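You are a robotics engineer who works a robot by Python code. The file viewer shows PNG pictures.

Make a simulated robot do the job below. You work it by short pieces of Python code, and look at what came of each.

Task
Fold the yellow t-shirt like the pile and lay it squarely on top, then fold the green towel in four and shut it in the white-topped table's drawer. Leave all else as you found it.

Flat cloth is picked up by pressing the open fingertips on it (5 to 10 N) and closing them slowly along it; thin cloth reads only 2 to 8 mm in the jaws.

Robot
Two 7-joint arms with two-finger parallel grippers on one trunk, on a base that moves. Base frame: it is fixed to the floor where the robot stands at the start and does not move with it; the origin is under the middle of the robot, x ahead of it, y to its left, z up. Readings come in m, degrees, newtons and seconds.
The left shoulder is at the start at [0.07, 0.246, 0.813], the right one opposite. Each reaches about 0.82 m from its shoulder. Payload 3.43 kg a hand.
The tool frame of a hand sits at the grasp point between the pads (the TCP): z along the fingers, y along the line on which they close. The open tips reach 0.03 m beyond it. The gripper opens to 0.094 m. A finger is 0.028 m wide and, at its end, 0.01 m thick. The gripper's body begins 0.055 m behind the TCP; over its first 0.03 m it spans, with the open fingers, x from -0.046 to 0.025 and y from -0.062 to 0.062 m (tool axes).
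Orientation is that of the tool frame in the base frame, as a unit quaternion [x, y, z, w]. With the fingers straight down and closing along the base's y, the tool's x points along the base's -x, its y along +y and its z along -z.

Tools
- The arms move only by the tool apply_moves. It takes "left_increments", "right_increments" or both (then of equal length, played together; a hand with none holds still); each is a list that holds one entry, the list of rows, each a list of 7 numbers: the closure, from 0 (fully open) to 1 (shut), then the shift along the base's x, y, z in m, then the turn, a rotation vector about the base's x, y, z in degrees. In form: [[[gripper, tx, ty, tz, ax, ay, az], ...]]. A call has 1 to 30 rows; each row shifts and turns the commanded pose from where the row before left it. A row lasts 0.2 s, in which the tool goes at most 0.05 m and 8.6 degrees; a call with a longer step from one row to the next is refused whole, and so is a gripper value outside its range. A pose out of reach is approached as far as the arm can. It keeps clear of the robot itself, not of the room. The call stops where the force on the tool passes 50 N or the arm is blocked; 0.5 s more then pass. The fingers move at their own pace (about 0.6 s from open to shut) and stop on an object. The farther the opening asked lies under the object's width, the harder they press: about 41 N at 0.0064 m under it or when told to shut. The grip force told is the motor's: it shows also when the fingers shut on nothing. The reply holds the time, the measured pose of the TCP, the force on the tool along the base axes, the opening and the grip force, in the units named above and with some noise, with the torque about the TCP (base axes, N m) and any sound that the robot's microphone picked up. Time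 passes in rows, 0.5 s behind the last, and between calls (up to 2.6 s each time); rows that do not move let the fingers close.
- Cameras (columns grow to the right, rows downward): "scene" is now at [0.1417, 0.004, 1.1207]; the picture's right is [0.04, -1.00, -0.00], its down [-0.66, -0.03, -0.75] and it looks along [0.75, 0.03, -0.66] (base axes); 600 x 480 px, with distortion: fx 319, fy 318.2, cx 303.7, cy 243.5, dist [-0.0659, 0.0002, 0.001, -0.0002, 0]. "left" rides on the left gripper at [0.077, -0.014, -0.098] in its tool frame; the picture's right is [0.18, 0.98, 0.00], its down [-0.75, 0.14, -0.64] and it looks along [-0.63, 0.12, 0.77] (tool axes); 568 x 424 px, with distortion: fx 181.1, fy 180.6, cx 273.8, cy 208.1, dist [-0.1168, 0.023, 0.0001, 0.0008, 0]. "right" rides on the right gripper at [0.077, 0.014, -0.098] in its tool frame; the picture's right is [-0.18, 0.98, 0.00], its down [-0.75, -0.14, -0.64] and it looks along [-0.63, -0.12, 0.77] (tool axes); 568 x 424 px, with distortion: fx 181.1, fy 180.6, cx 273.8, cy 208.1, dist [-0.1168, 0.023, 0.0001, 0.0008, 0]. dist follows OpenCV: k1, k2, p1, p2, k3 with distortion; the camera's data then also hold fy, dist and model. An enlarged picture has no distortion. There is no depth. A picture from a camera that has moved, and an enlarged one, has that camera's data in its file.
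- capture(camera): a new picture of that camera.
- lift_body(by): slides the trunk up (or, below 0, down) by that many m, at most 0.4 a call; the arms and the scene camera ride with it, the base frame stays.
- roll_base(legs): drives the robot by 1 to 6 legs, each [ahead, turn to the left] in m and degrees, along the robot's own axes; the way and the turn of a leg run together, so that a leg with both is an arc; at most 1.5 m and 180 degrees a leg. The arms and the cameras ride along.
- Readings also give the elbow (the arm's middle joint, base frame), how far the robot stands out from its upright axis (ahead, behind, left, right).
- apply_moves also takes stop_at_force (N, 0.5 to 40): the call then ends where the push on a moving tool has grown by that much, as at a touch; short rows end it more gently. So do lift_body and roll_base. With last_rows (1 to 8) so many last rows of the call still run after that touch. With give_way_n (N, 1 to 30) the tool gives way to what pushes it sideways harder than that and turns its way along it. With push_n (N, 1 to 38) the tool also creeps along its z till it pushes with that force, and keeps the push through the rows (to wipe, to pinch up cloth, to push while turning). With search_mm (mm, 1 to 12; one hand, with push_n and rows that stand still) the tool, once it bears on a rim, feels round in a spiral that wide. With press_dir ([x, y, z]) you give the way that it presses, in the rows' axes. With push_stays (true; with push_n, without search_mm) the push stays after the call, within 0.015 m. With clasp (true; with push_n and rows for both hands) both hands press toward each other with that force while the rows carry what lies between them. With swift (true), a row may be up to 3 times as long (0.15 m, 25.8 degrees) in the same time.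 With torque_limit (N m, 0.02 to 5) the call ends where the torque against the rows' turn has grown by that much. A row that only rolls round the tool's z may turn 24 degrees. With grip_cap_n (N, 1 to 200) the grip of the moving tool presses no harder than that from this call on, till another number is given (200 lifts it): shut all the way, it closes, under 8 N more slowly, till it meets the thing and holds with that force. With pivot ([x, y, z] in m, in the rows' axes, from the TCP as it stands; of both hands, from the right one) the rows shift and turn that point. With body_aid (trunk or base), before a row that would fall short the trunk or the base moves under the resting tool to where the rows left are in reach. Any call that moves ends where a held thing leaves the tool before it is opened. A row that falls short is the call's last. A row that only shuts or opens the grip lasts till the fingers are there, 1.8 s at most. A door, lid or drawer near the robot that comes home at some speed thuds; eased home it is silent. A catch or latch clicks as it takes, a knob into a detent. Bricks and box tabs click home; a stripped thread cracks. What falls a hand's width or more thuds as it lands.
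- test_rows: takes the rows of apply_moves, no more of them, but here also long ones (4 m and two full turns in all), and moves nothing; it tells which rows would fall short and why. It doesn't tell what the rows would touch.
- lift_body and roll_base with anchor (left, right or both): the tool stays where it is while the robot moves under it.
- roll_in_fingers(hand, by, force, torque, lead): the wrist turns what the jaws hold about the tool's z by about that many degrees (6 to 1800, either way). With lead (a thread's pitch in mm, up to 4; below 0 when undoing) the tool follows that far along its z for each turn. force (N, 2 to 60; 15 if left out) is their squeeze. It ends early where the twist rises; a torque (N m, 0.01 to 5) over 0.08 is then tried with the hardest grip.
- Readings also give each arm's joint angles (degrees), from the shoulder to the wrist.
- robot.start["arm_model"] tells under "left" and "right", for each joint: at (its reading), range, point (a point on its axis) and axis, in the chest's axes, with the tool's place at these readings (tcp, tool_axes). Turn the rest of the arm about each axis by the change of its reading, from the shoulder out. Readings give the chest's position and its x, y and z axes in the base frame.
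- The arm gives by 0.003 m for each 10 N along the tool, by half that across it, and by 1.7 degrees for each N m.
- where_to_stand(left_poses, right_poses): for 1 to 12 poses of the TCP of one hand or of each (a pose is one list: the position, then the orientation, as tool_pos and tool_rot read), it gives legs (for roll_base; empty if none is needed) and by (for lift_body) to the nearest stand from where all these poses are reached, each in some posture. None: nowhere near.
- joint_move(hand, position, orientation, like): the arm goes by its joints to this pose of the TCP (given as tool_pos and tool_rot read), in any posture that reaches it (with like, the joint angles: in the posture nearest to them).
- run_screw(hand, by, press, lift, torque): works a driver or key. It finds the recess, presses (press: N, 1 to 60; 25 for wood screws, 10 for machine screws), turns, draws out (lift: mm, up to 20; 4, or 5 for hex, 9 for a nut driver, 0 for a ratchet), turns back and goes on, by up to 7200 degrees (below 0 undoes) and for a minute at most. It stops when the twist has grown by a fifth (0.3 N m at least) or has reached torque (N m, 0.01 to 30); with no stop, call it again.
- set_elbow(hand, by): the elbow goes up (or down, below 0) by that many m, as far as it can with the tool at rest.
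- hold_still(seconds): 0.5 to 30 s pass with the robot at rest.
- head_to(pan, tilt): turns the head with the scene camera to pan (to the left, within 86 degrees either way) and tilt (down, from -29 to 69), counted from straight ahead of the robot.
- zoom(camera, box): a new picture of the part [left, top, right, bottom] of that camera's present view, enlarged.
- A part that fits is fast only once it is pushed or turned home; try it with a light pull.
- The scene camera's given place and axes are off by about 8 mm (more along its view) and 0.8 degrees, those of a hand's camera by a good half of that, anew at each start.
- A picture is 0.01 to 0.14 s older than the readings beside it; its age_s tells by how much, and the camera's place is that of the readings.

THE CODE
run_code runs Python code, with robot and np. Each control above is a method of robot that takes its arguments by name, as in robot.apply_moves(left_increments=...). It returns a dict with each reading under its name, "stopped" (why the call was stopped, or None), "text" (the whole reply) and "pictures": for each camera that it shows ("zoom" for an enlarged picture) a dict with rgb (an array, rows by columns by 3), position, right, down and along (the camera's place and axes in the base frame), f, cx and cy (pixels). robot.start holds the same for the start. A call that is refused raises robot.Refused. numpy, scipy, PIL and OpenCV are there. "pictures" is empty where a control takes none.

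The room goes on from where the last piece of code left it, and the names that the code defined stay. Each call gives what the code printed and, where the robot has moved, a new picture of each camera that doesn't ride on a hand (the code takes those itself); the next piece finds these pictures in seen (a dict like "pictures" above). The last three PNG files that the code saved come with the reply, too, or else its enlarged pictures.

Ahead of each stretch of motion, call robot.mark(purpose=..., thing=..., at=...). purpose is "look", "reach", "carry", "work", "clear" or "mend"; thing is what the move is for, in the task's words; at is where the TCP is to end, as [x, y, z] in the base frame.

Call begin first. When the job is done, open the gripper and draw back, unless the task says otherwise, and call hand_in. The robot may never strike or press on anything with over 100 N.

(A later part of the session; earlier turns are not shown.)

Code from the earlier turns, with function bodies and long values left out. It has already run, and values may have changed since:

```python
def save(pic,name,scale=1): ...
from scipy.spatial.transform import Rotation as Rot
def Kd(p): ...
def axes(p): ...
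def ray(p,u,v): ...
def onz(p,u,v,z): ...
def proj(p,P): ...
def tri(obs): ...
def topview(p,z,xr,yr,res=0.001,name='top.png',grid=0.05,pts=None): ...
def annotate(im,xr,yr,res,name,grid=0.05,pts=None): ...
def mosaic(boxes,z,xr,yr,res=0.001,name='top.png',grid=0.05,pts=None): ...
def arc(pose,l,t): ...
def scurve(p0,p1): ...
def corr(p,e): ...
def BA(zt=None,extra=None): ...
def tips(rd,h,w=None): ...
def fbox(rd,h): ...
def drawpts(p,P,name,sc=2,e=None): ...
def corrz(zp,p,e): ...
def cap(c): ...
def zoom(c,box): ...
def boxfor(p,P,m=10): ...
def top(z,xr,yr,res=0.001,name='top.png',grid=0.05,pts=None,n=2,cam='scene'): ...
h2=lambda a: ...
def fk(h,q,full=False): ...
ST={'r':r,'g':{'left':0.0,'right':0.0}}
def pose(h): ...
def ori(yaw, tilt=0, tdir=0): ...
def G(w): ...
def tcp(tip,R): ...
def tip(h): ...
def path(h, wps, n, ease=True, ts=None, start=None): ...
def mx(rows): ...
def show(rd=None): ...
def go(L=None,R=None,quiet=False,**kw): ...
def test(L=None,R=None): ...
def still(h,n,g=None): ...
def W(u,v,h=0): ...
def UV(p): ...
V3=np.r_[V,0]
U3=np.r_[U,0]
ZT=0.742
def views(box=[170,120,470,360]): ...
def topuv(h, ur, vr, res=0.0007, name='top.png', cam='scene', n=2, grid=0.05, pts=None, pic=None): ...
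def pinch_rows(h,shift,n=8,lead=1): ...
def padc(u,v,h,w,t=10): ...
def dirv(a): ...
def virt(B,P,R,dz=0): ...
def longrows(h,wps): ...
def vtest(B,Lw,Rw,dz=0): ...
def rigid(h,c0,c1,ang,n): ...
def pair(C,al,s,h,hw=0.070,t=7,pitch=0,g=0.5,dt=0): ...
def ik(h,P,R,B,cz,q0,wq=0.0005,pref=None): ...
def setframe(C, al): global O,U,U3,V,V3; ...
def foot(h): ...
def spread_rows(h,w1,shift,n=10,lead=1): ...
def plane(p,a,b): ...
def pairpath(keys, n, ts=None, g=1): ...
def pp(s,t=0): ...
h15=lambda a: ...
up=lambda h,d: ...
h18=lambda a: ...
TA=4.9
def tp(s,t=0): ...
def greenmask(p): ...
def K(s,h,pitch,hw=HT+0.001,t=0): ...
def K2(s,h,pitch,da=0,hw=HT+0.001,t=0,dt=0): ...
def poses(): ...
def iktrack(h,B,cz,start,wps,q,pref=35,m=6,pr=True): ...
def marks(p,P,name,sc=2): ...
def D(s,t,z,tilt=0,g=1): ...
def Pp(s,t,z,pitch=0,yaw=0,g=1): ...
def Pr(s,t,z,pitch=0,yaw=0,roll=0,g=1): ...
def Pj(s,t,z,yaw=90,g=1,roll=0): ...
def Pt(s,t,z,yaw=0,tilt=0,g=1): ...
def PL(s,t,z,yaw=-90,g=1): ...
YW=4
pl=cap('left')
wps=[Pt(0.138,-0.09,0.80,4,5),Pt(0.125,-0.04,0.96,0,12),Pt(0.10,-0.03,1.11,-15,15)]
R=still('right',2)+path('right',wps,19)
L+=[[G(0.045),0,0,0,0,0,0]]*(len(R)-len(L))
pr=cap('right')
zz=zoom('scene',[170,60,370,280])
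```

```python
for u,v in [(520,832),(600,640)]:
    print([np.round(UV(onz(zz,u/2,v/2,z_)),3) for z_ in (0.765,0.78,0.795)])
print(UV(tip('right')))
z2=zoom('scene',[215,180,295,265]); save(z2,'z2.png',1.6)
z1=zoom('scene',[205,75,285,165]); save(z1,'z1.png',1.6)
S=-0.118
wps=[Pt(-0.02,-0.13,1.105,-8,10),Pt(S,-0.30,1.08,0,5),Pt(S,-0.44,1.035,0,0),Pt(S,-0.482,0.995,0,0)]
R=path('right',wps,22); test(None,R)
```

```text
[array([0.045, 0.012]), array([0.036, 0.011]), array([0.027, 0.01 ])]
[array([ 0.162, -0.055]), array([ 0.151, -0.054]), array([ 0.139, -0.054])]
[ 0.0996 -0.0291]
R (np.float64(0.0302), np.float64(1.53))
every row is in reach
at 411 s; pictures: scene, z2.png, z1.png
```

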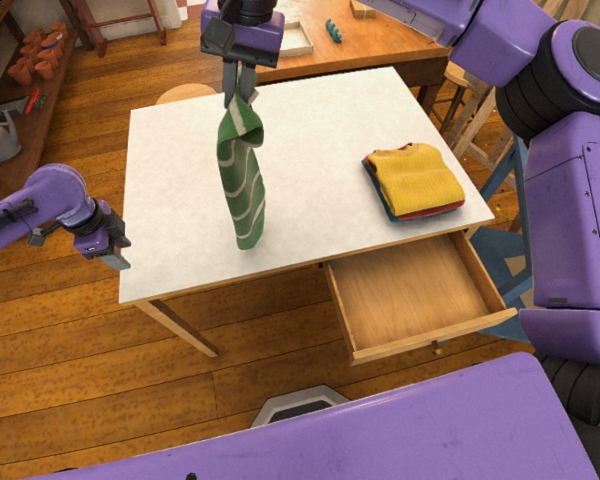

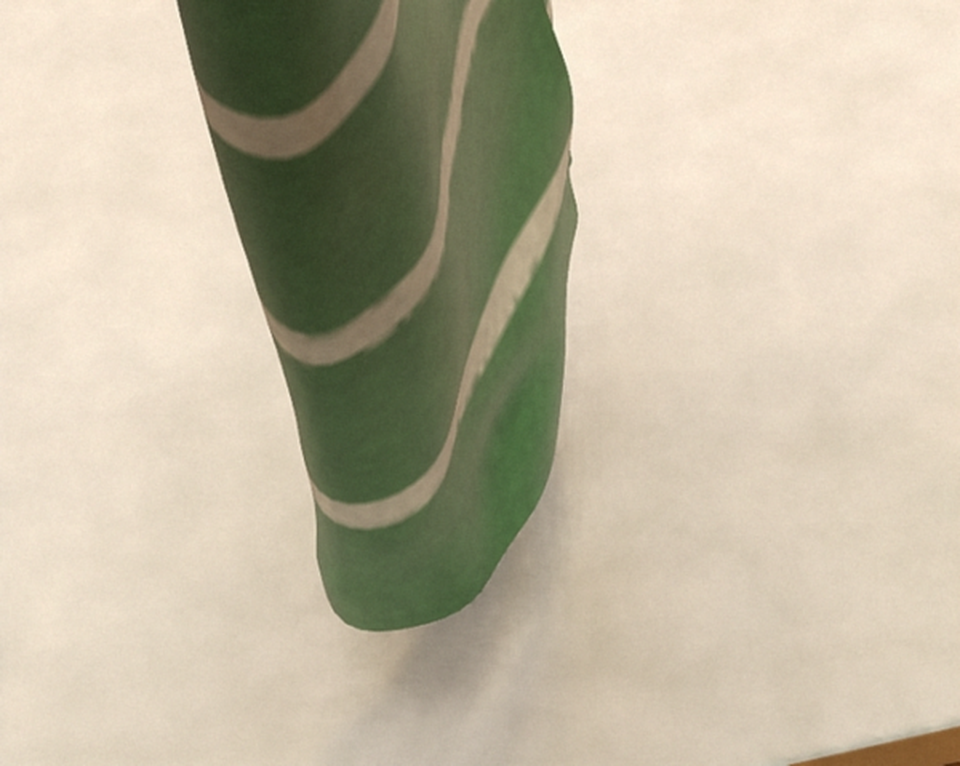

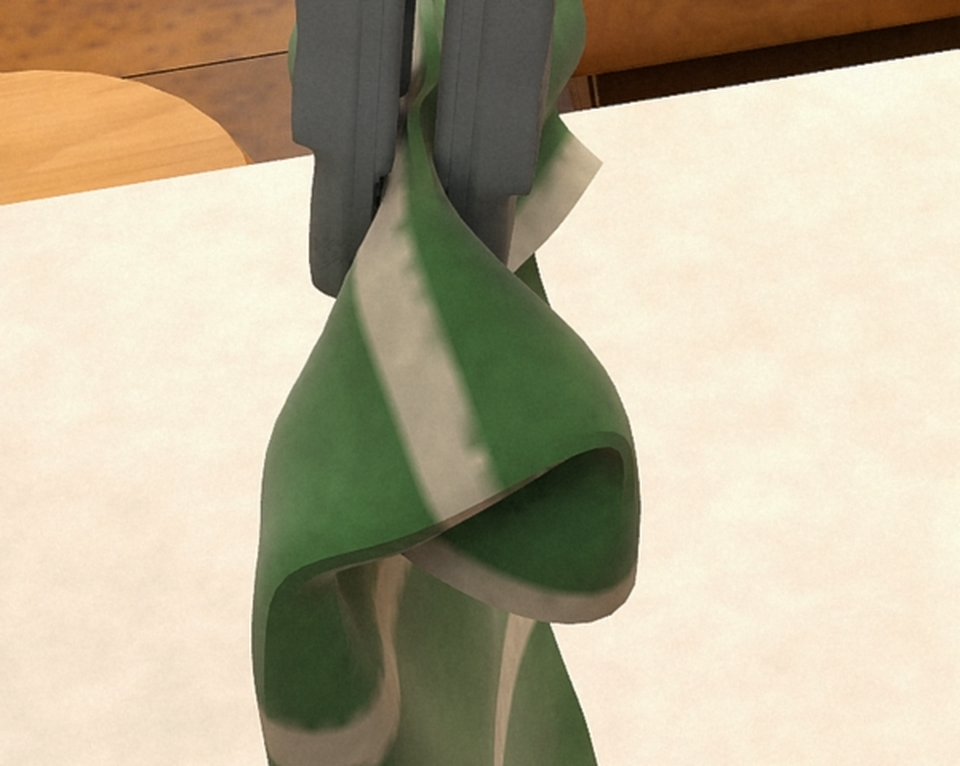

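```python
print(ST['g'])
print(tip('right'), UV(tip('right')))
p=cap('scene'); save(p,'s0.png',2)
```

```text
{'left': 0.5212765957446809, 'right': 1.0}
[0.7637 0.2845 1.106 ] [ 0.0996 -0.0291]
at 411 s; pictures: s0.png
```

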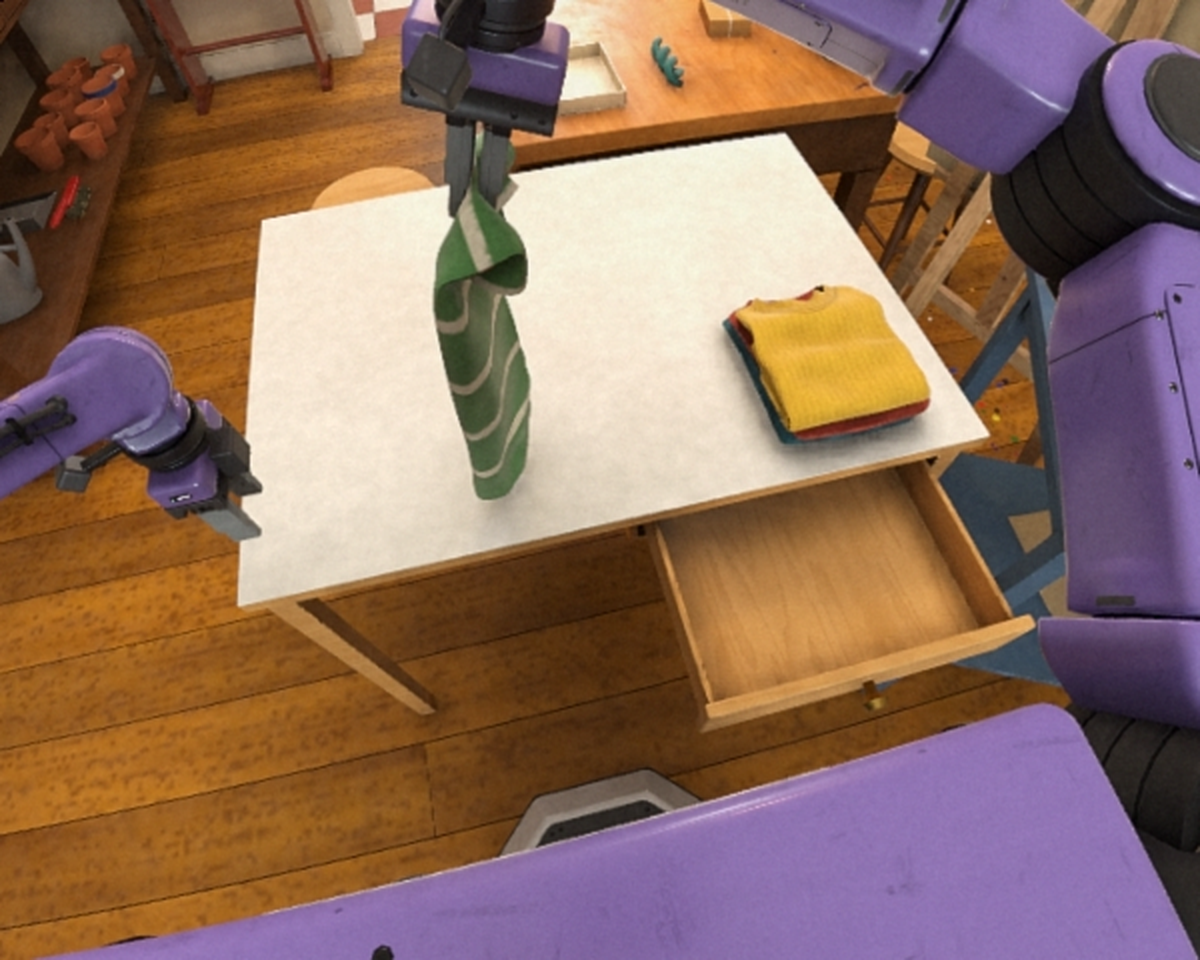

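```python
S=-0.118
wps=[Pt(-0.02,-0.13,1.105,-8,10),Pt(S,-0.30,1.08,0,5),Pt(S,-0.44,1.035,0,0),Pt(S,-0.482,0.995,0,0)]
R=path('right',wps,22)
robot.mark(purpose='carry',thing='green towel',at=[float(x) for x in tcp(wps[-1][0],wps[-1][1])])
go(R=R)
p=cap('scene'); save(p,'s0.png',2)
z=zoom('scene',[310,190,530,375]); save(z,'z.png',1.6)
pl=cap('left'); save(pl,'l.png',1.5)
```

```text
t 415.9 stopped: None
left tip [0.6998 0.5799 0.825 ] F [0.4, 0.3, -0.4] w 0.0432 gf 0.1 q [93.8, 56.7, 72.0, 98.0, -64.9, -88.4, -22.8] elb [0.403, 0.744, 1.137]
right tip [ 0.5866 -0.1849  0.9939] F [0.7, 0.2, 0.5] w 0.0106 gf 36.2 q [123.9, 106.7, 76.1, 122.0, -33.1, -141.2, 72.2] elb [0.264, -0.277, 1.097]
base [0.1912, 0.252, 5.0] chest z 1.1367
>> right joints allow a turn about the tool's z of: [110.0, -260.0]
>> stops so far: 1
at 417 s; pictures: scene, s0.png, z.png, l.png
```

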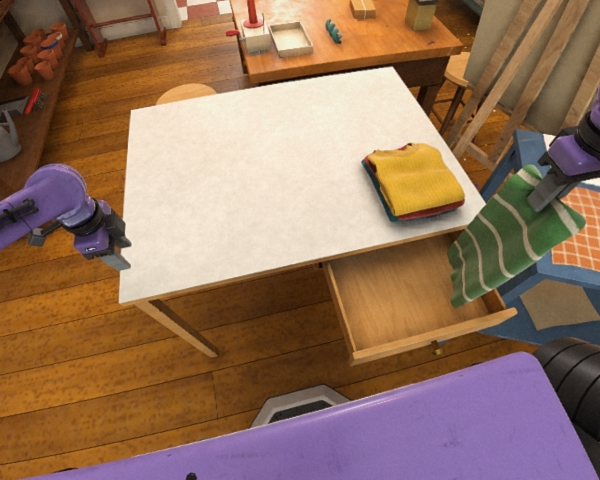

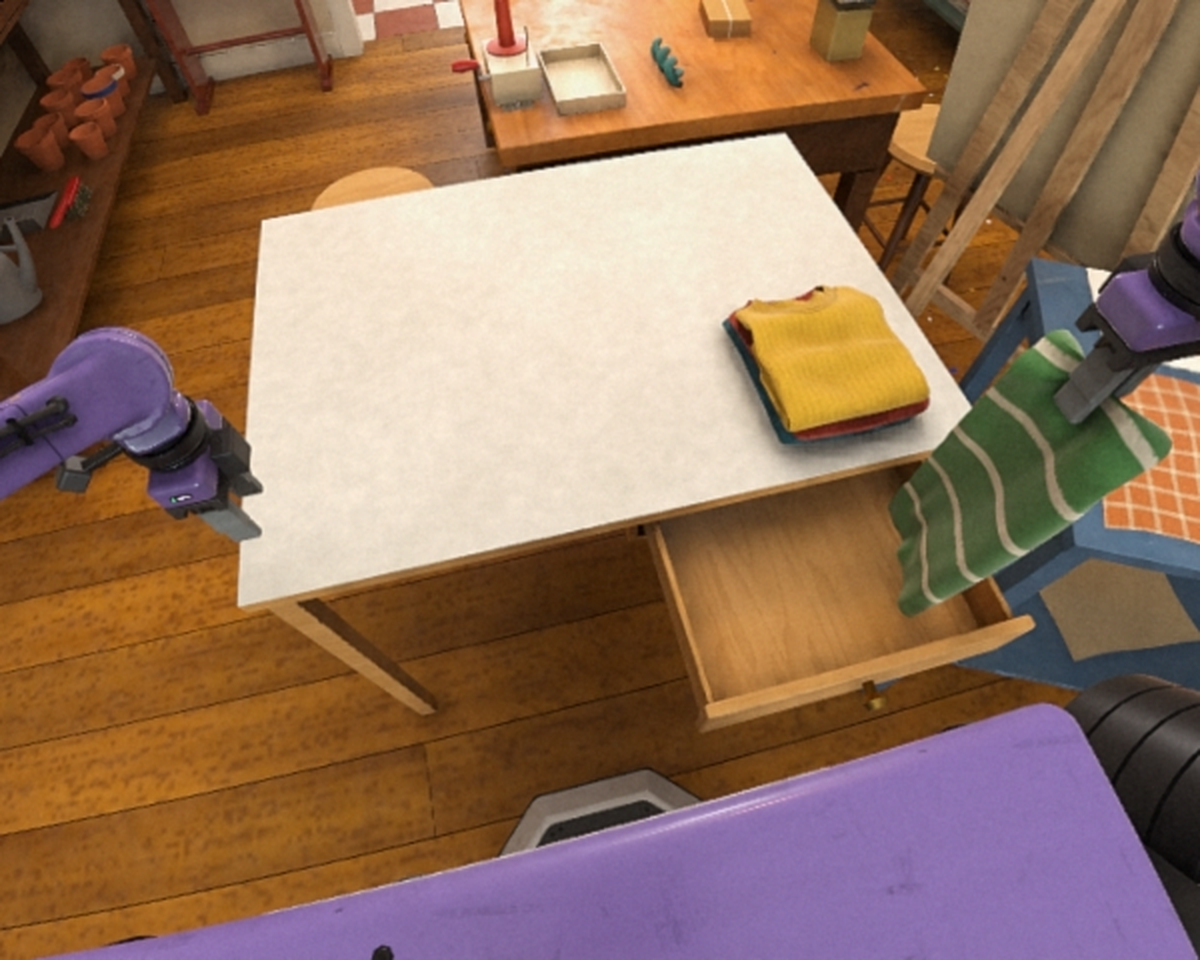

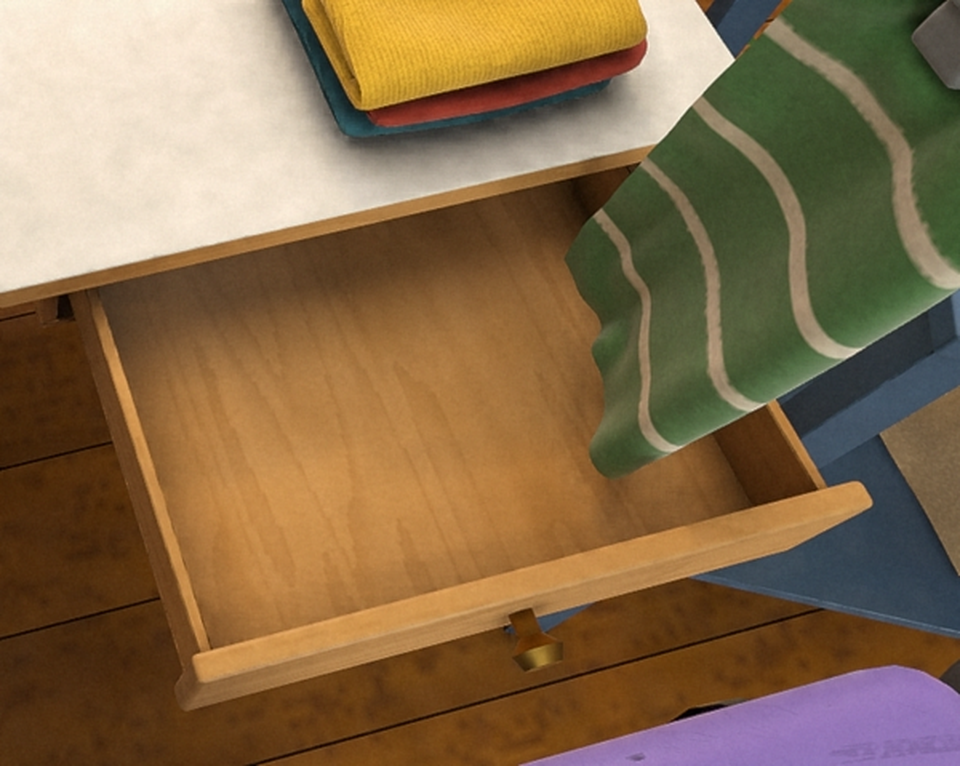

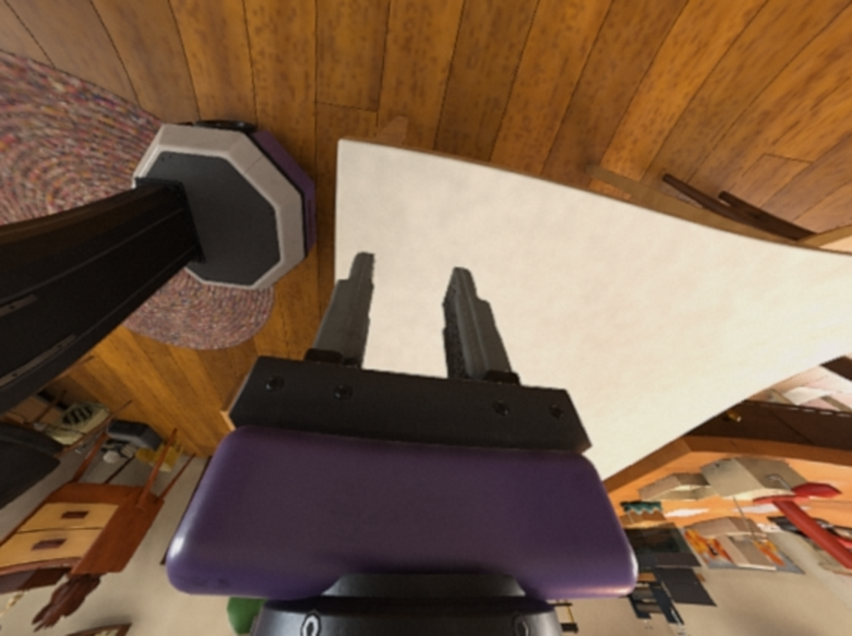

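```python
pr=cap('right'); save(pr,'r.png',2)
for nm,(u,v) in dict(tube=(607,476),far=(566,258),mid=(593,350)).items():
    for zz in (0.66,0.67,0.68):
        print(nm,zz,UV(onz(z,u/1.6,v/1.6,zz)).round(3))
```

```text
tube 0.66 [-0.174 -0.444]
tube 0.67 [-0.176 -0.438]
tube 0.68 [-0.178 -0.433]
far 0.66 [-0.03  -0.488]
far 0.67 [-0.034 -0.482]
far 0.68 [-0.038 -0.476]
mid 0.66 [-0.096 -0.475]
mid 0.67 [-0.099 -0.469]
mid 0.68 [-0.102 -0.463]
at 418 s; pictures: r.png
```

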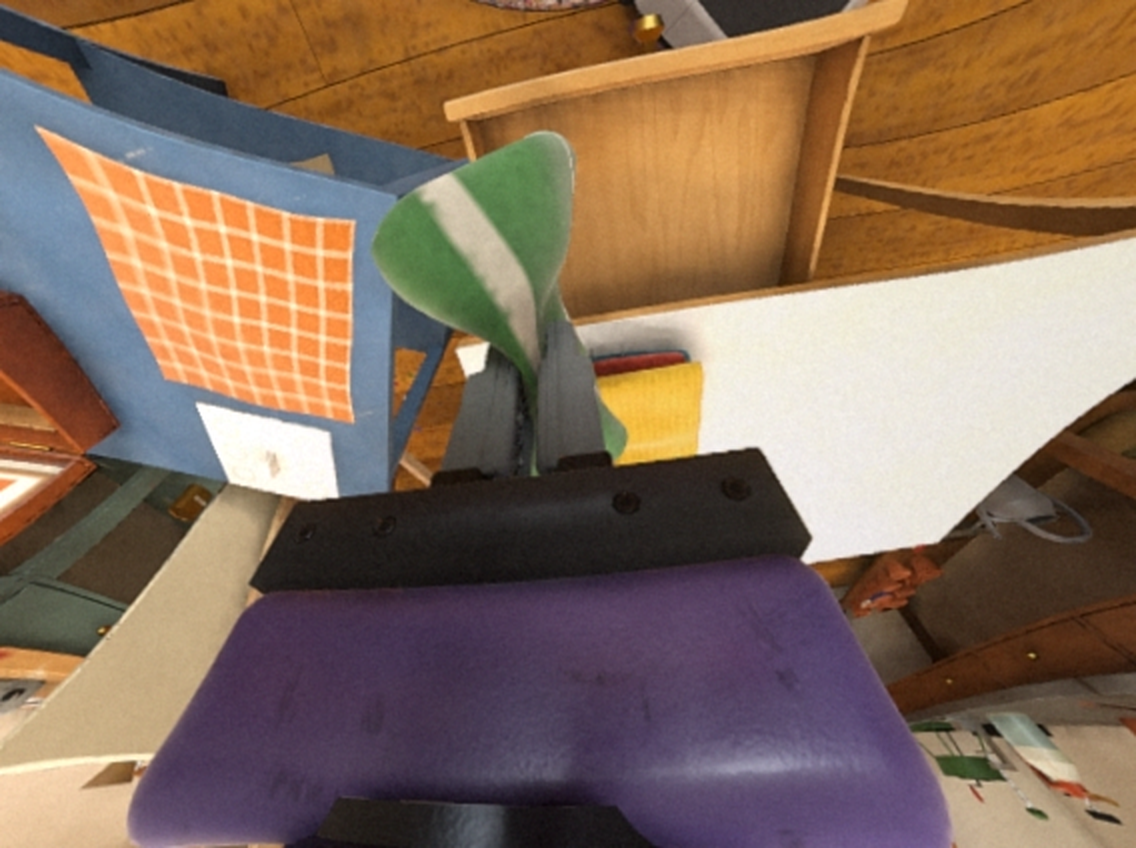

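```python
wps=[Pt(S,-0.478,0.972,7,0),Pt(S,-0.455,0.95,8,0),Pt(S,-0.41,0.912,5,0),Pt(S,-0.33,0.84,2,0),Pt(S,-0.265,0.775,0,0)]
R=path('right',wps,20)
test(None,R)
robot.mark(purpose='work',thing='green towel',at=[float(x) for x in tcp(wps[-1][0],wps[-1][1])])
go(R=R)
z=zoom('scene',[310,190,530,375]); save(z,'z.png',1.6)
pr=cap('right'); save(pr,'r.png',2)
topuv(0.64-ZT,(-0.25,0.03),(-0.55,-0.12),0.0005)
```

```text
R (np.float64(0.0212), np.float64(2.97))
every row is in reach
t 422.2 stopped: None
left tip [0.6997 0.5799 0.8245] F [0.3, 0.4, 0.0] w 0.0432 gf 0.0 q [94.0, 56.8, 72.0, 98.0, -64.8, -88.6, -22.7] elb [0.403, 0.744, 1.136]
right tip [0.5673 0.0322 0.776 ] F [0.4, 0.0, 0.4] w 0.0106 gf 36.7 q [103.2, 70.9, 48.7, 134.2, -86.7, -78.8, 87.5] elb [0.422, -0.244, 1.14]
base [0.1912, 0.252, 5.0] chest z 1.1354
>> right joints allow a turn about the tool's z of: [80.0, -250.0]
>> stops so far: 1
at 424 s; pictures: scene, z.png, r.png, top.png
```

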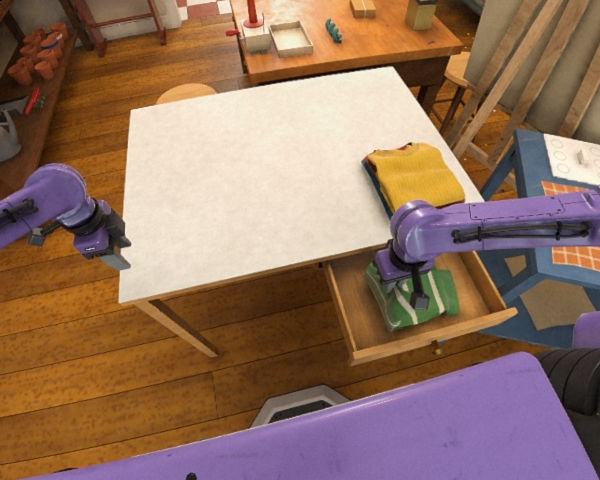

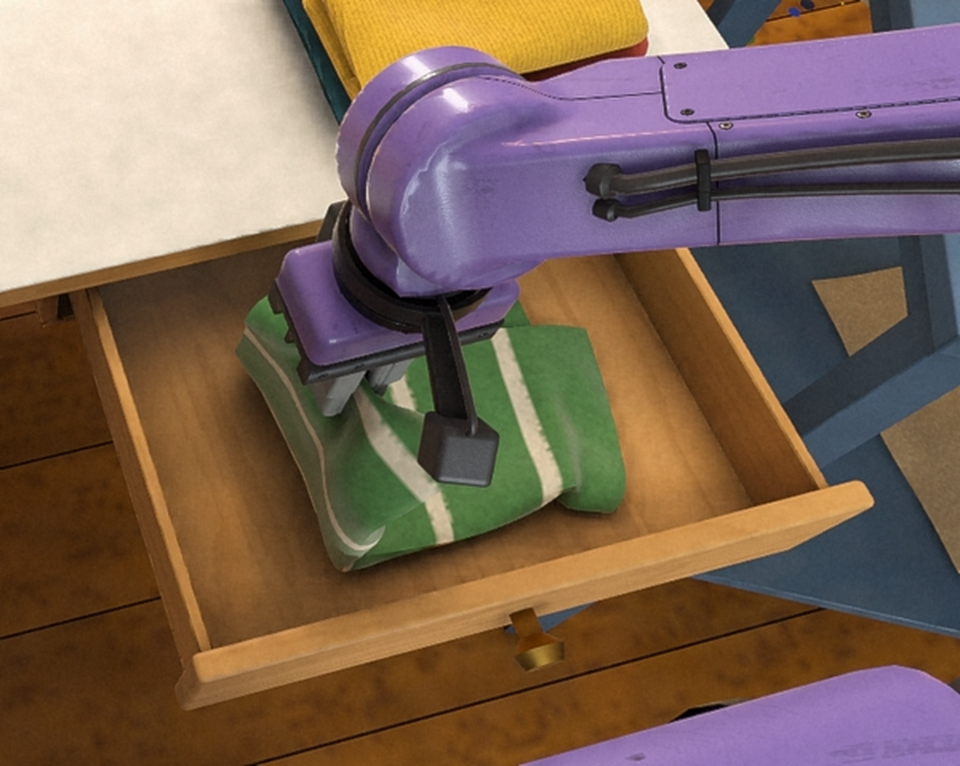

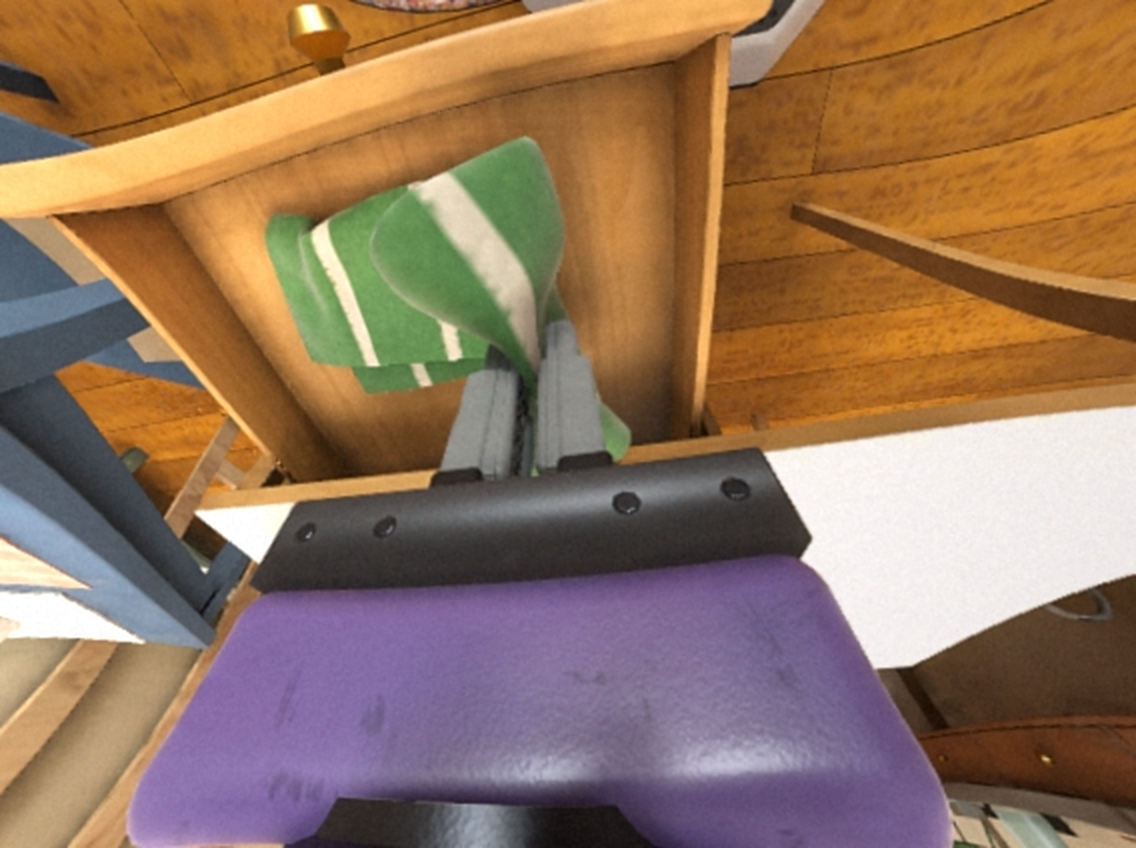

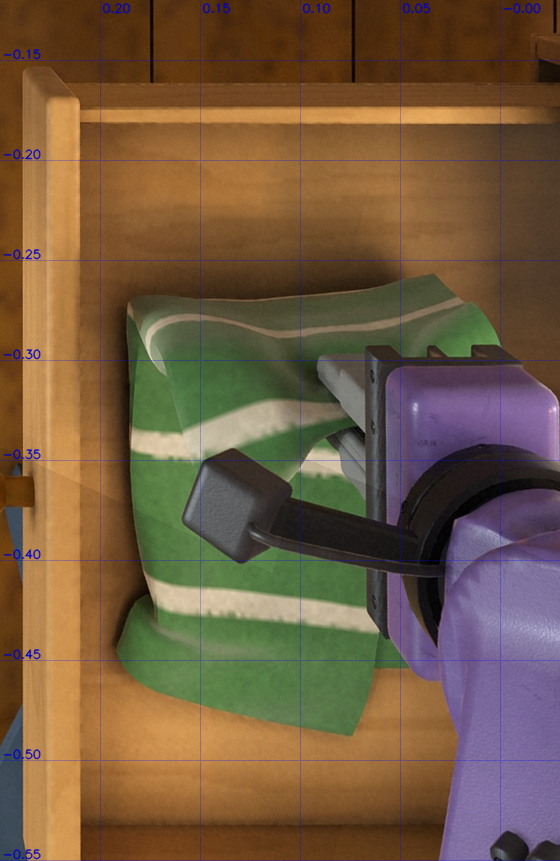

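```python
topuv(0.64-ZT,(-0.25,0.03),(-0.55,-0.12),0.0005,name='top2.png',cam='right')
zz=zoom('right',[110,80,280,215]); save(zz,'z2.png',1.8)
z3=zoom('scene',[400,255,480,335]); save(z3,'z3.png',1.6)
```

```text
at 425 s; pictures: top2.png, z2.png, z3.png
```

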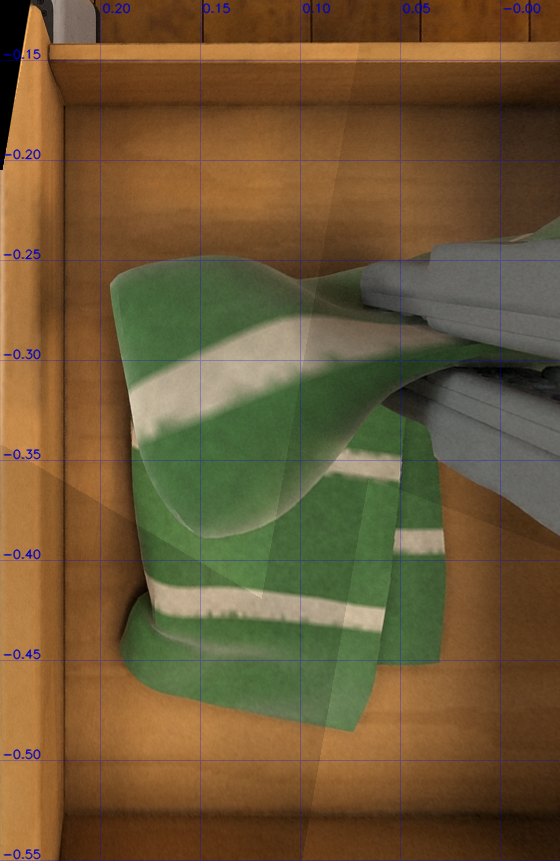

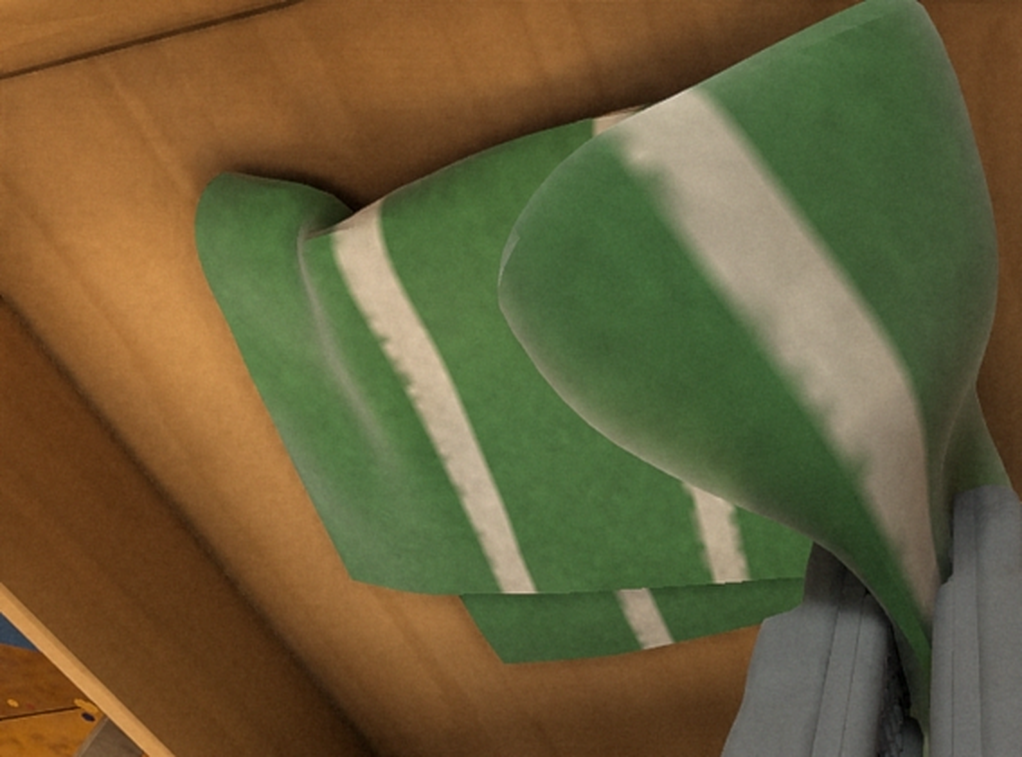

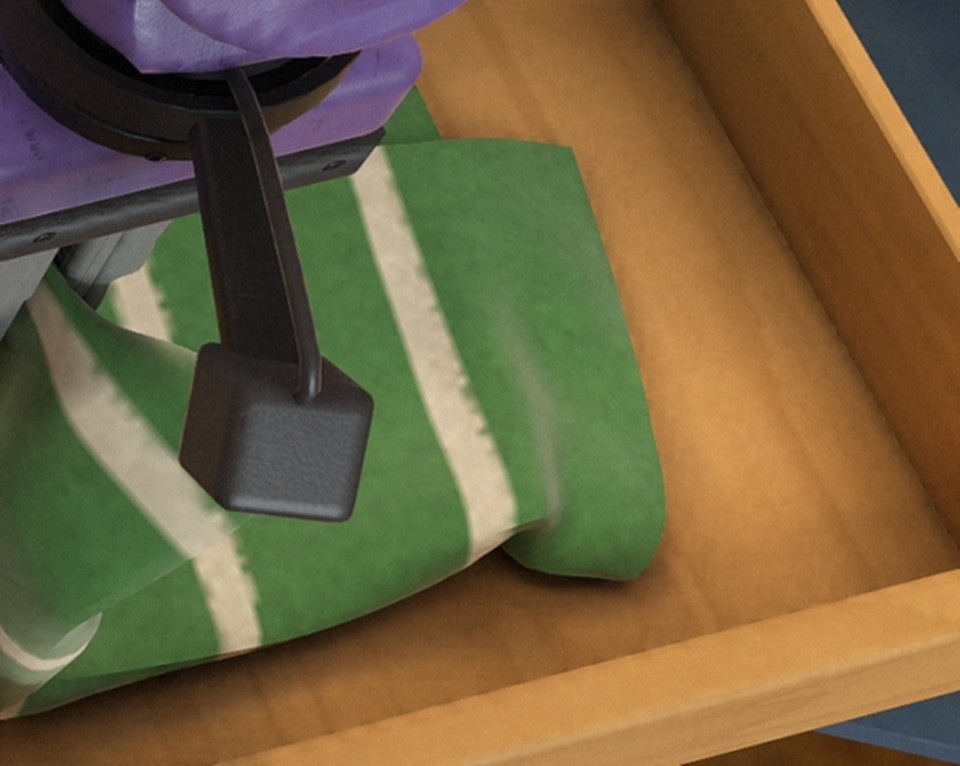

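```python
wps=[Pt(S,-0.35,0.88,2,0),Pt(S,-0.44,0.985,5,0),Pt(S,-0.51,1.0,8,0),Pt(S,-0.565,0.99,8,0)]
R=path('right',wps,18)
test(None,R)
# whole laying path, reach only
st=wps[-1]
wl=[Pt(S,-0.545,0.962,8,0),Pt(S,-0.49,0.946,7,0),Pt(S,-0.42,0.919,5,0),Pt(S,-0.33,0.874,3,0),Pt(S,-0.255,0.819,1,0),Pt(S,-0.215,0.765,0,0)]
R2=path('right',wl,22,start=st)
def merge(R,k=2):
    out=[]
    for i in range(0,len(R),k):
        ch=R[i:i+k]; rot=Rot.identity(); sh=np.zeros(3)
        for r in ch: sh+=r[1:4]; rot=Rot.from_rotvec(np.radians(r[4:7]))*rot
        out.append([ch[-1][0],*map(float,sh),*map(float,np.degrees(rot.as_rotvec()))])
    return out
test(None,merge(R)+merge(R2))
```

```text
R (np.float64(0.0283), np.float64(1.09))
every row is in reach
R (np.float64(0.0554), np.float64(2.18))
every row is in reach
at 425 s; pictures: scene
```

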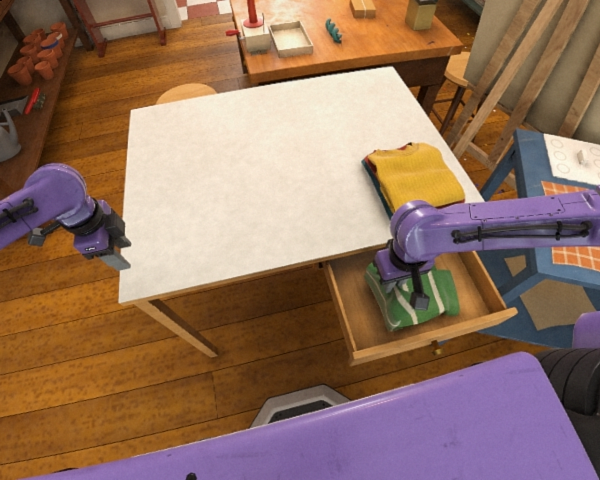

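```python
robot.mark(purpose='mend',thing='green towel',at=[float(x) for x in tcp(wps[-1][0],wps[-1][1])])
go(R=R)
z=zoom('scene',[400,200,560,335]); save(z,'z.png',1.6)
pr=cap('right'); save(pr,'r.png',2)
```

```text
t 429.7 stopped: None
left tip [0.6996 0.5798 0.8246] F [0.4, 0.7, -0.2] w 0.0432 gf 0.1 q [94.0, 56.8, 72.0, 98.0, -64.8, -88.6, -22.7] elb [0.403, 0.744, 1.136]
right tip [ 0.592  -0.2701  0.9893] F [0.2, 0.4, 0.3] w 0.0106 gf 36.3 q [128.1, 108.6, 73.6, 108.9, -36.6, -145.6, 52.2] elb [0.261, -0.275, 1.086]
base [0.1912, 0.252, 5.0] chest z 1.1354
>> right joints allow a turn about the tool's z of: [130.0, -240.0]
>> stops so far: 1
at 430 s; pictures: scene, z.png, r.png
```

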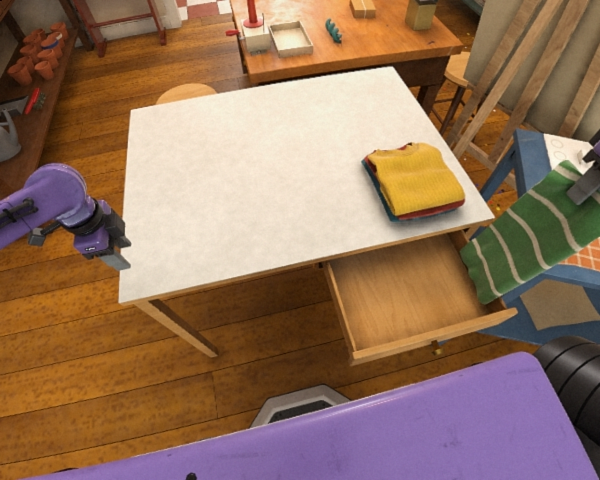

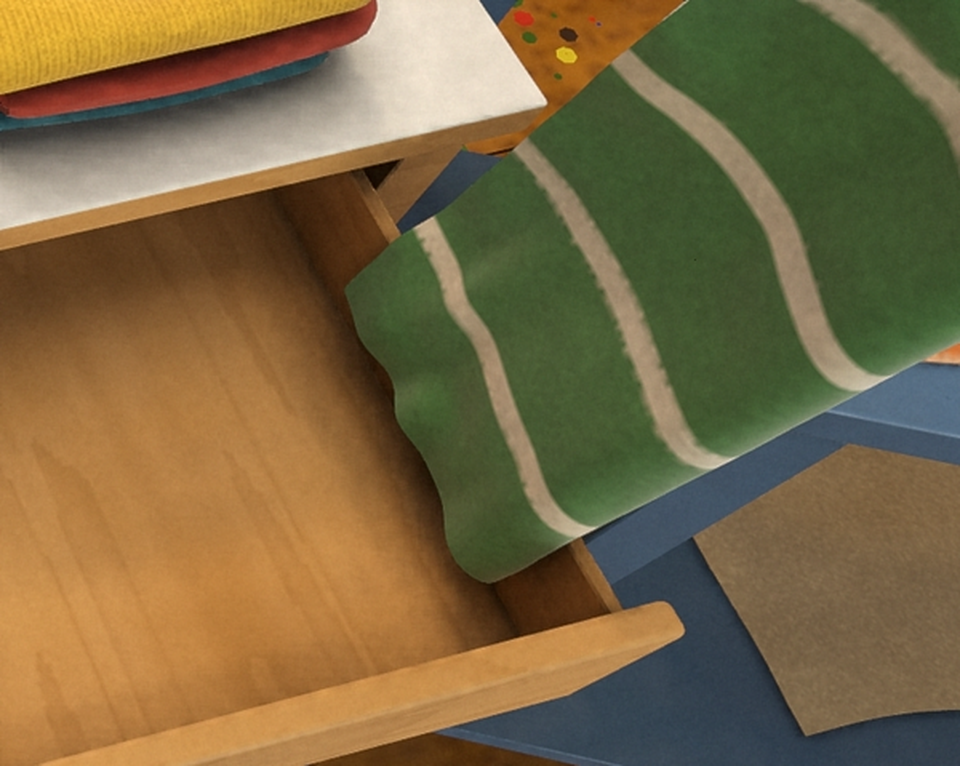

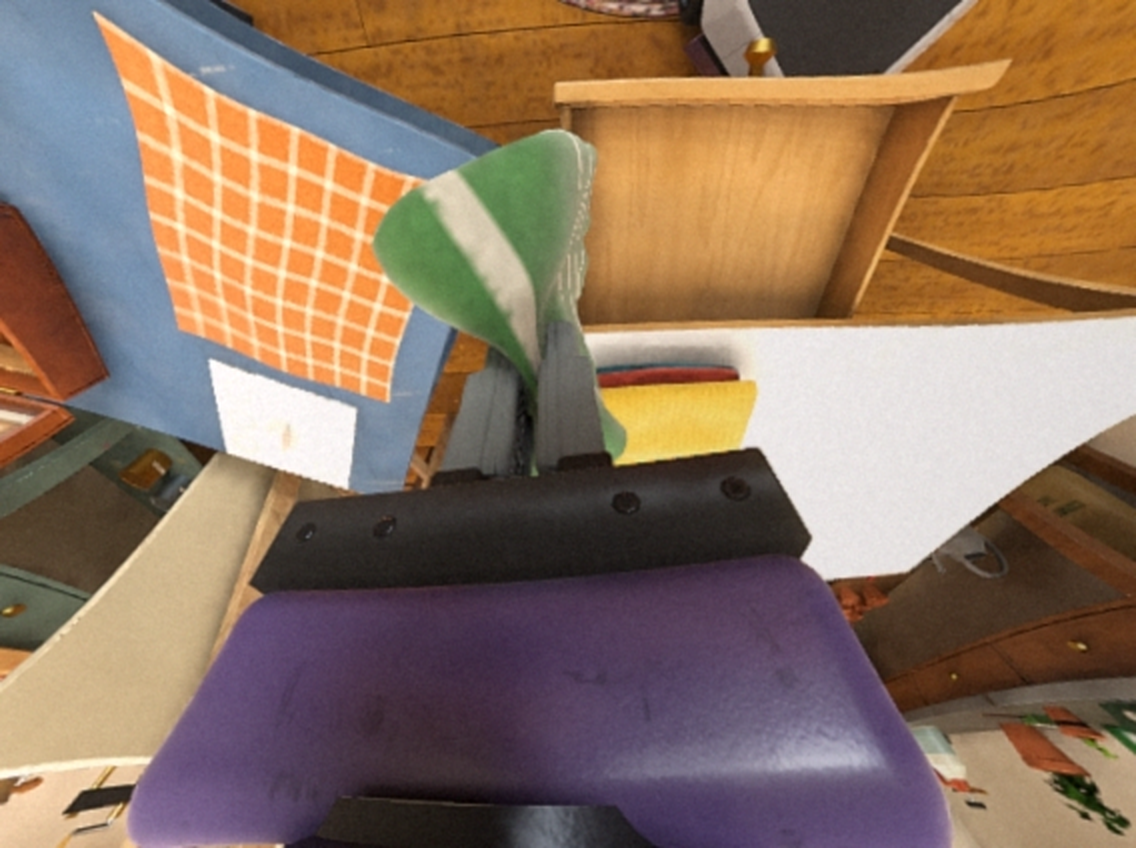

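```python
for nm,(u,v) in dict(tube=(488,582),far=(346,288),mid=(396,410)).items():
    for zz in (0.655,0.665,0.675):
        print(nm,zz,UV(onz(z,u/1.6,v/1.6,zz)).round(3))
zz=zoom('right',[260,50,340,170]); save(zz,'z2.png',1.6)
```

```text
tube 0.655 [-0.186 -0.521]
tube 0.665 [-0.188 -0.515]
tube 0.675 [-0.19  -0.508]
far 0.655 [-0.033 -0.532]
far 0.665 [-0.037 -0.525]
far 0.675 [-0.041 -0.518]
mid 0.655 [-0.099 -0.523]
mid 0.665 [-0.102 -0.517]
mid 0.675 [-0.105 -0.51 ]
at 430 s; pictures: z2.png
```

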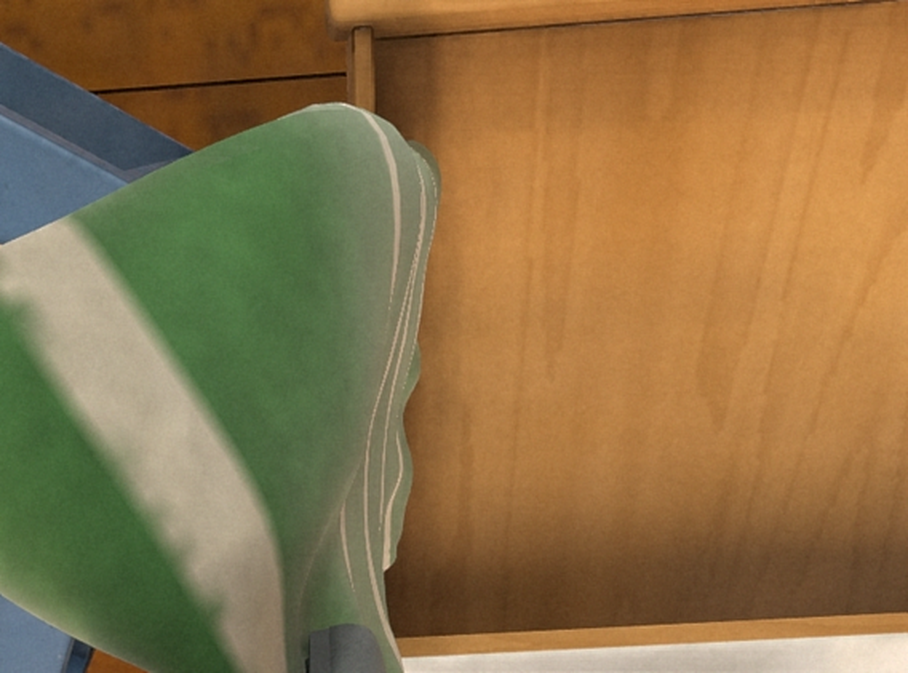

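```python
wl=[Pt(S,-0.548,0.956,8,0),Pt(S,-0.49,0.942,7,0),Pt(S,-0.42,0.915,5,0),Pt(S,-0.335,0.872,3,0),Pt(S,-0.26,0.819,1,0),Pt(S,-0.225,0.772,0,0)]
R2=path('right',wl,24)
test(None,R2)
robot.mark(purpose='work',thing='green towel',at=[float(x) for x in tcp(wl[-1][0],wl[-1][1])])
go(R=R2)
z=zoom('scene',[310,190,530,375]); save(z,'z.png',1.6)
topuv(0.64-ZT,(-0.25,0.03),(-0.55,-0.12),0.0005)
topuv(0.64-ZT,(-0.25,0.03),(-0.55,-0.12),0.0005,name='top2.png',cam='right')
```

```text
R (np.float64(0.0212), np.float64(0.52))
every row is in reach
t 435.5 stopped: None
left tip [0.6997 0.5799 0.8245] F [0.5, 0.4, -0.1] w 0.0432 gf 0.1 q [94.0, 56.8, 72.0, 98.0, -64.8, -88.6, -22.7] elb [0.403, 0.744, 1.136]
right tip [0.5639 0.072  0.7725] F [0.1, -0.5, 0.2] w 0.0106 gf 35.7 q [107.2, 59.0, 44.0, 133.4, -86.9, -72.0, 94.5] elb [0.468, -0.211, 1.162]
base [0.1912, 0.252, 5.0] chest z 1.1354
>> right joints allow a turn about the tool's z of: [80.0, -260.0]
>> stops so far: 1
at 436 s; pictures: scene, z.png, top.png, top2.png
```

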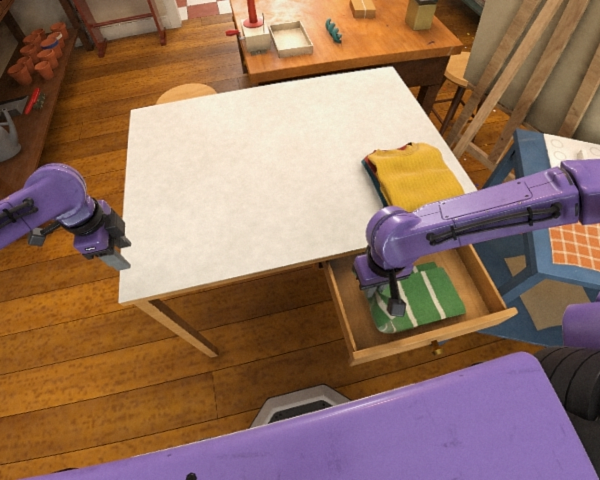

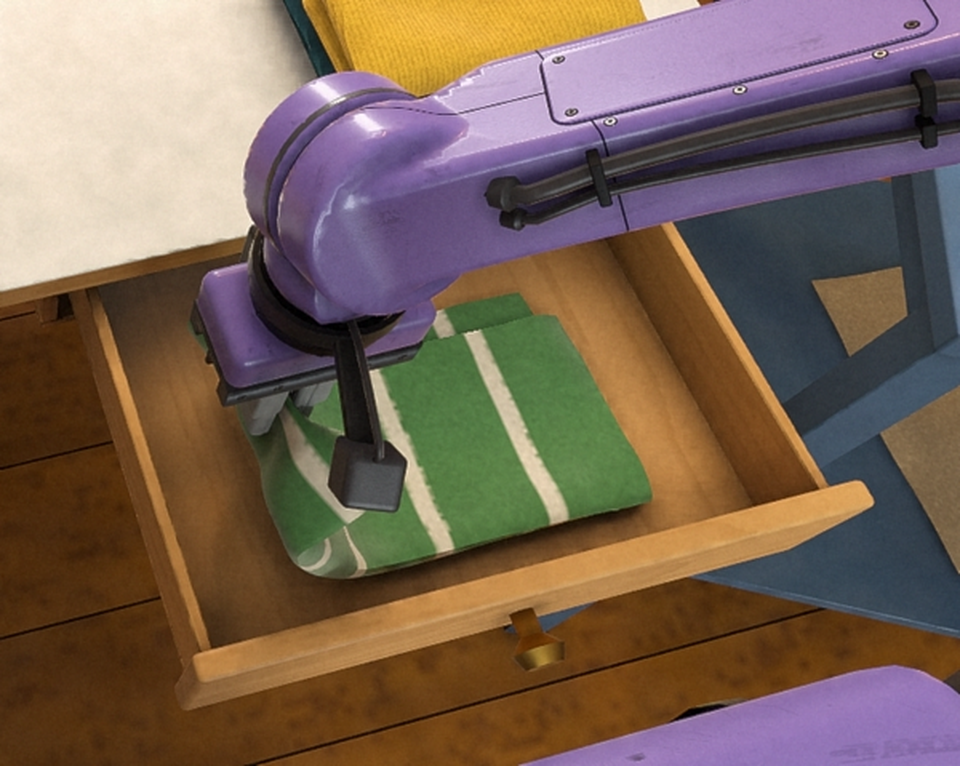

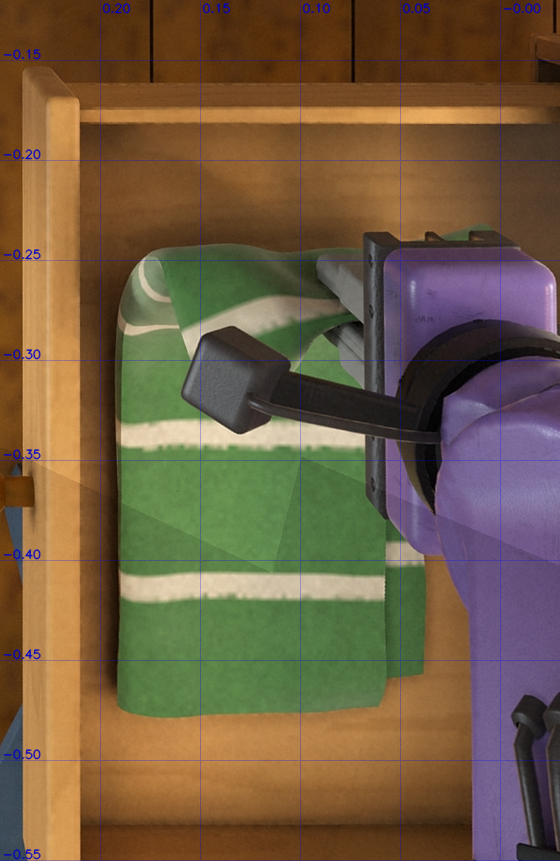

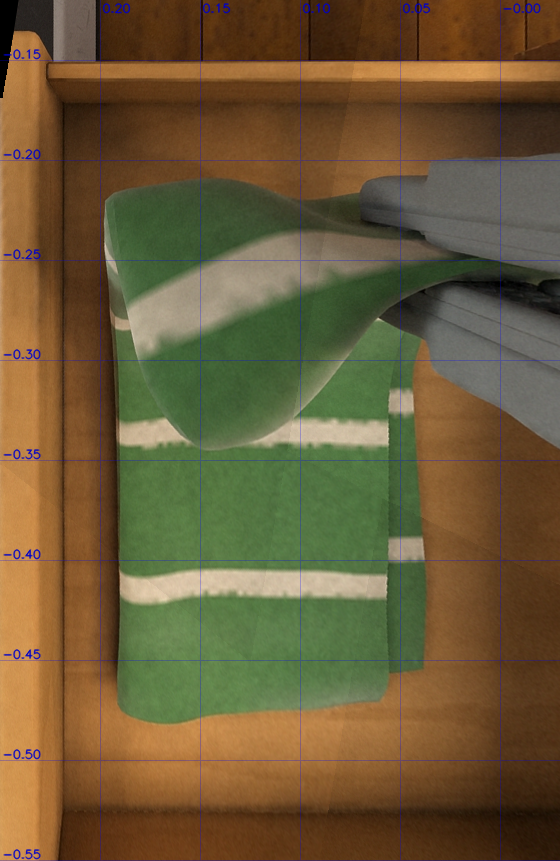

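```python
w3=[Pt(S,-0.216,0.748,0,-3),Pt(S,-0.25,0.749,0,-9),Pt(S,-0.30,0.739,0,-17),Pt(S,-0.348,0.713,0,-24)]
R3=path('right',w3,14)
w4=[Pt(S,-0.372,0.68,0,-22),Pt(S,-0.362,0.655,0,0)]
R4=path('right',w4,10,start=w3[-1])
test(None,R3+R4)
```

```text
R (np.float64(0.0179), np.float64(3.66))
every row is in reach
at 436 s; pictures: scene
```

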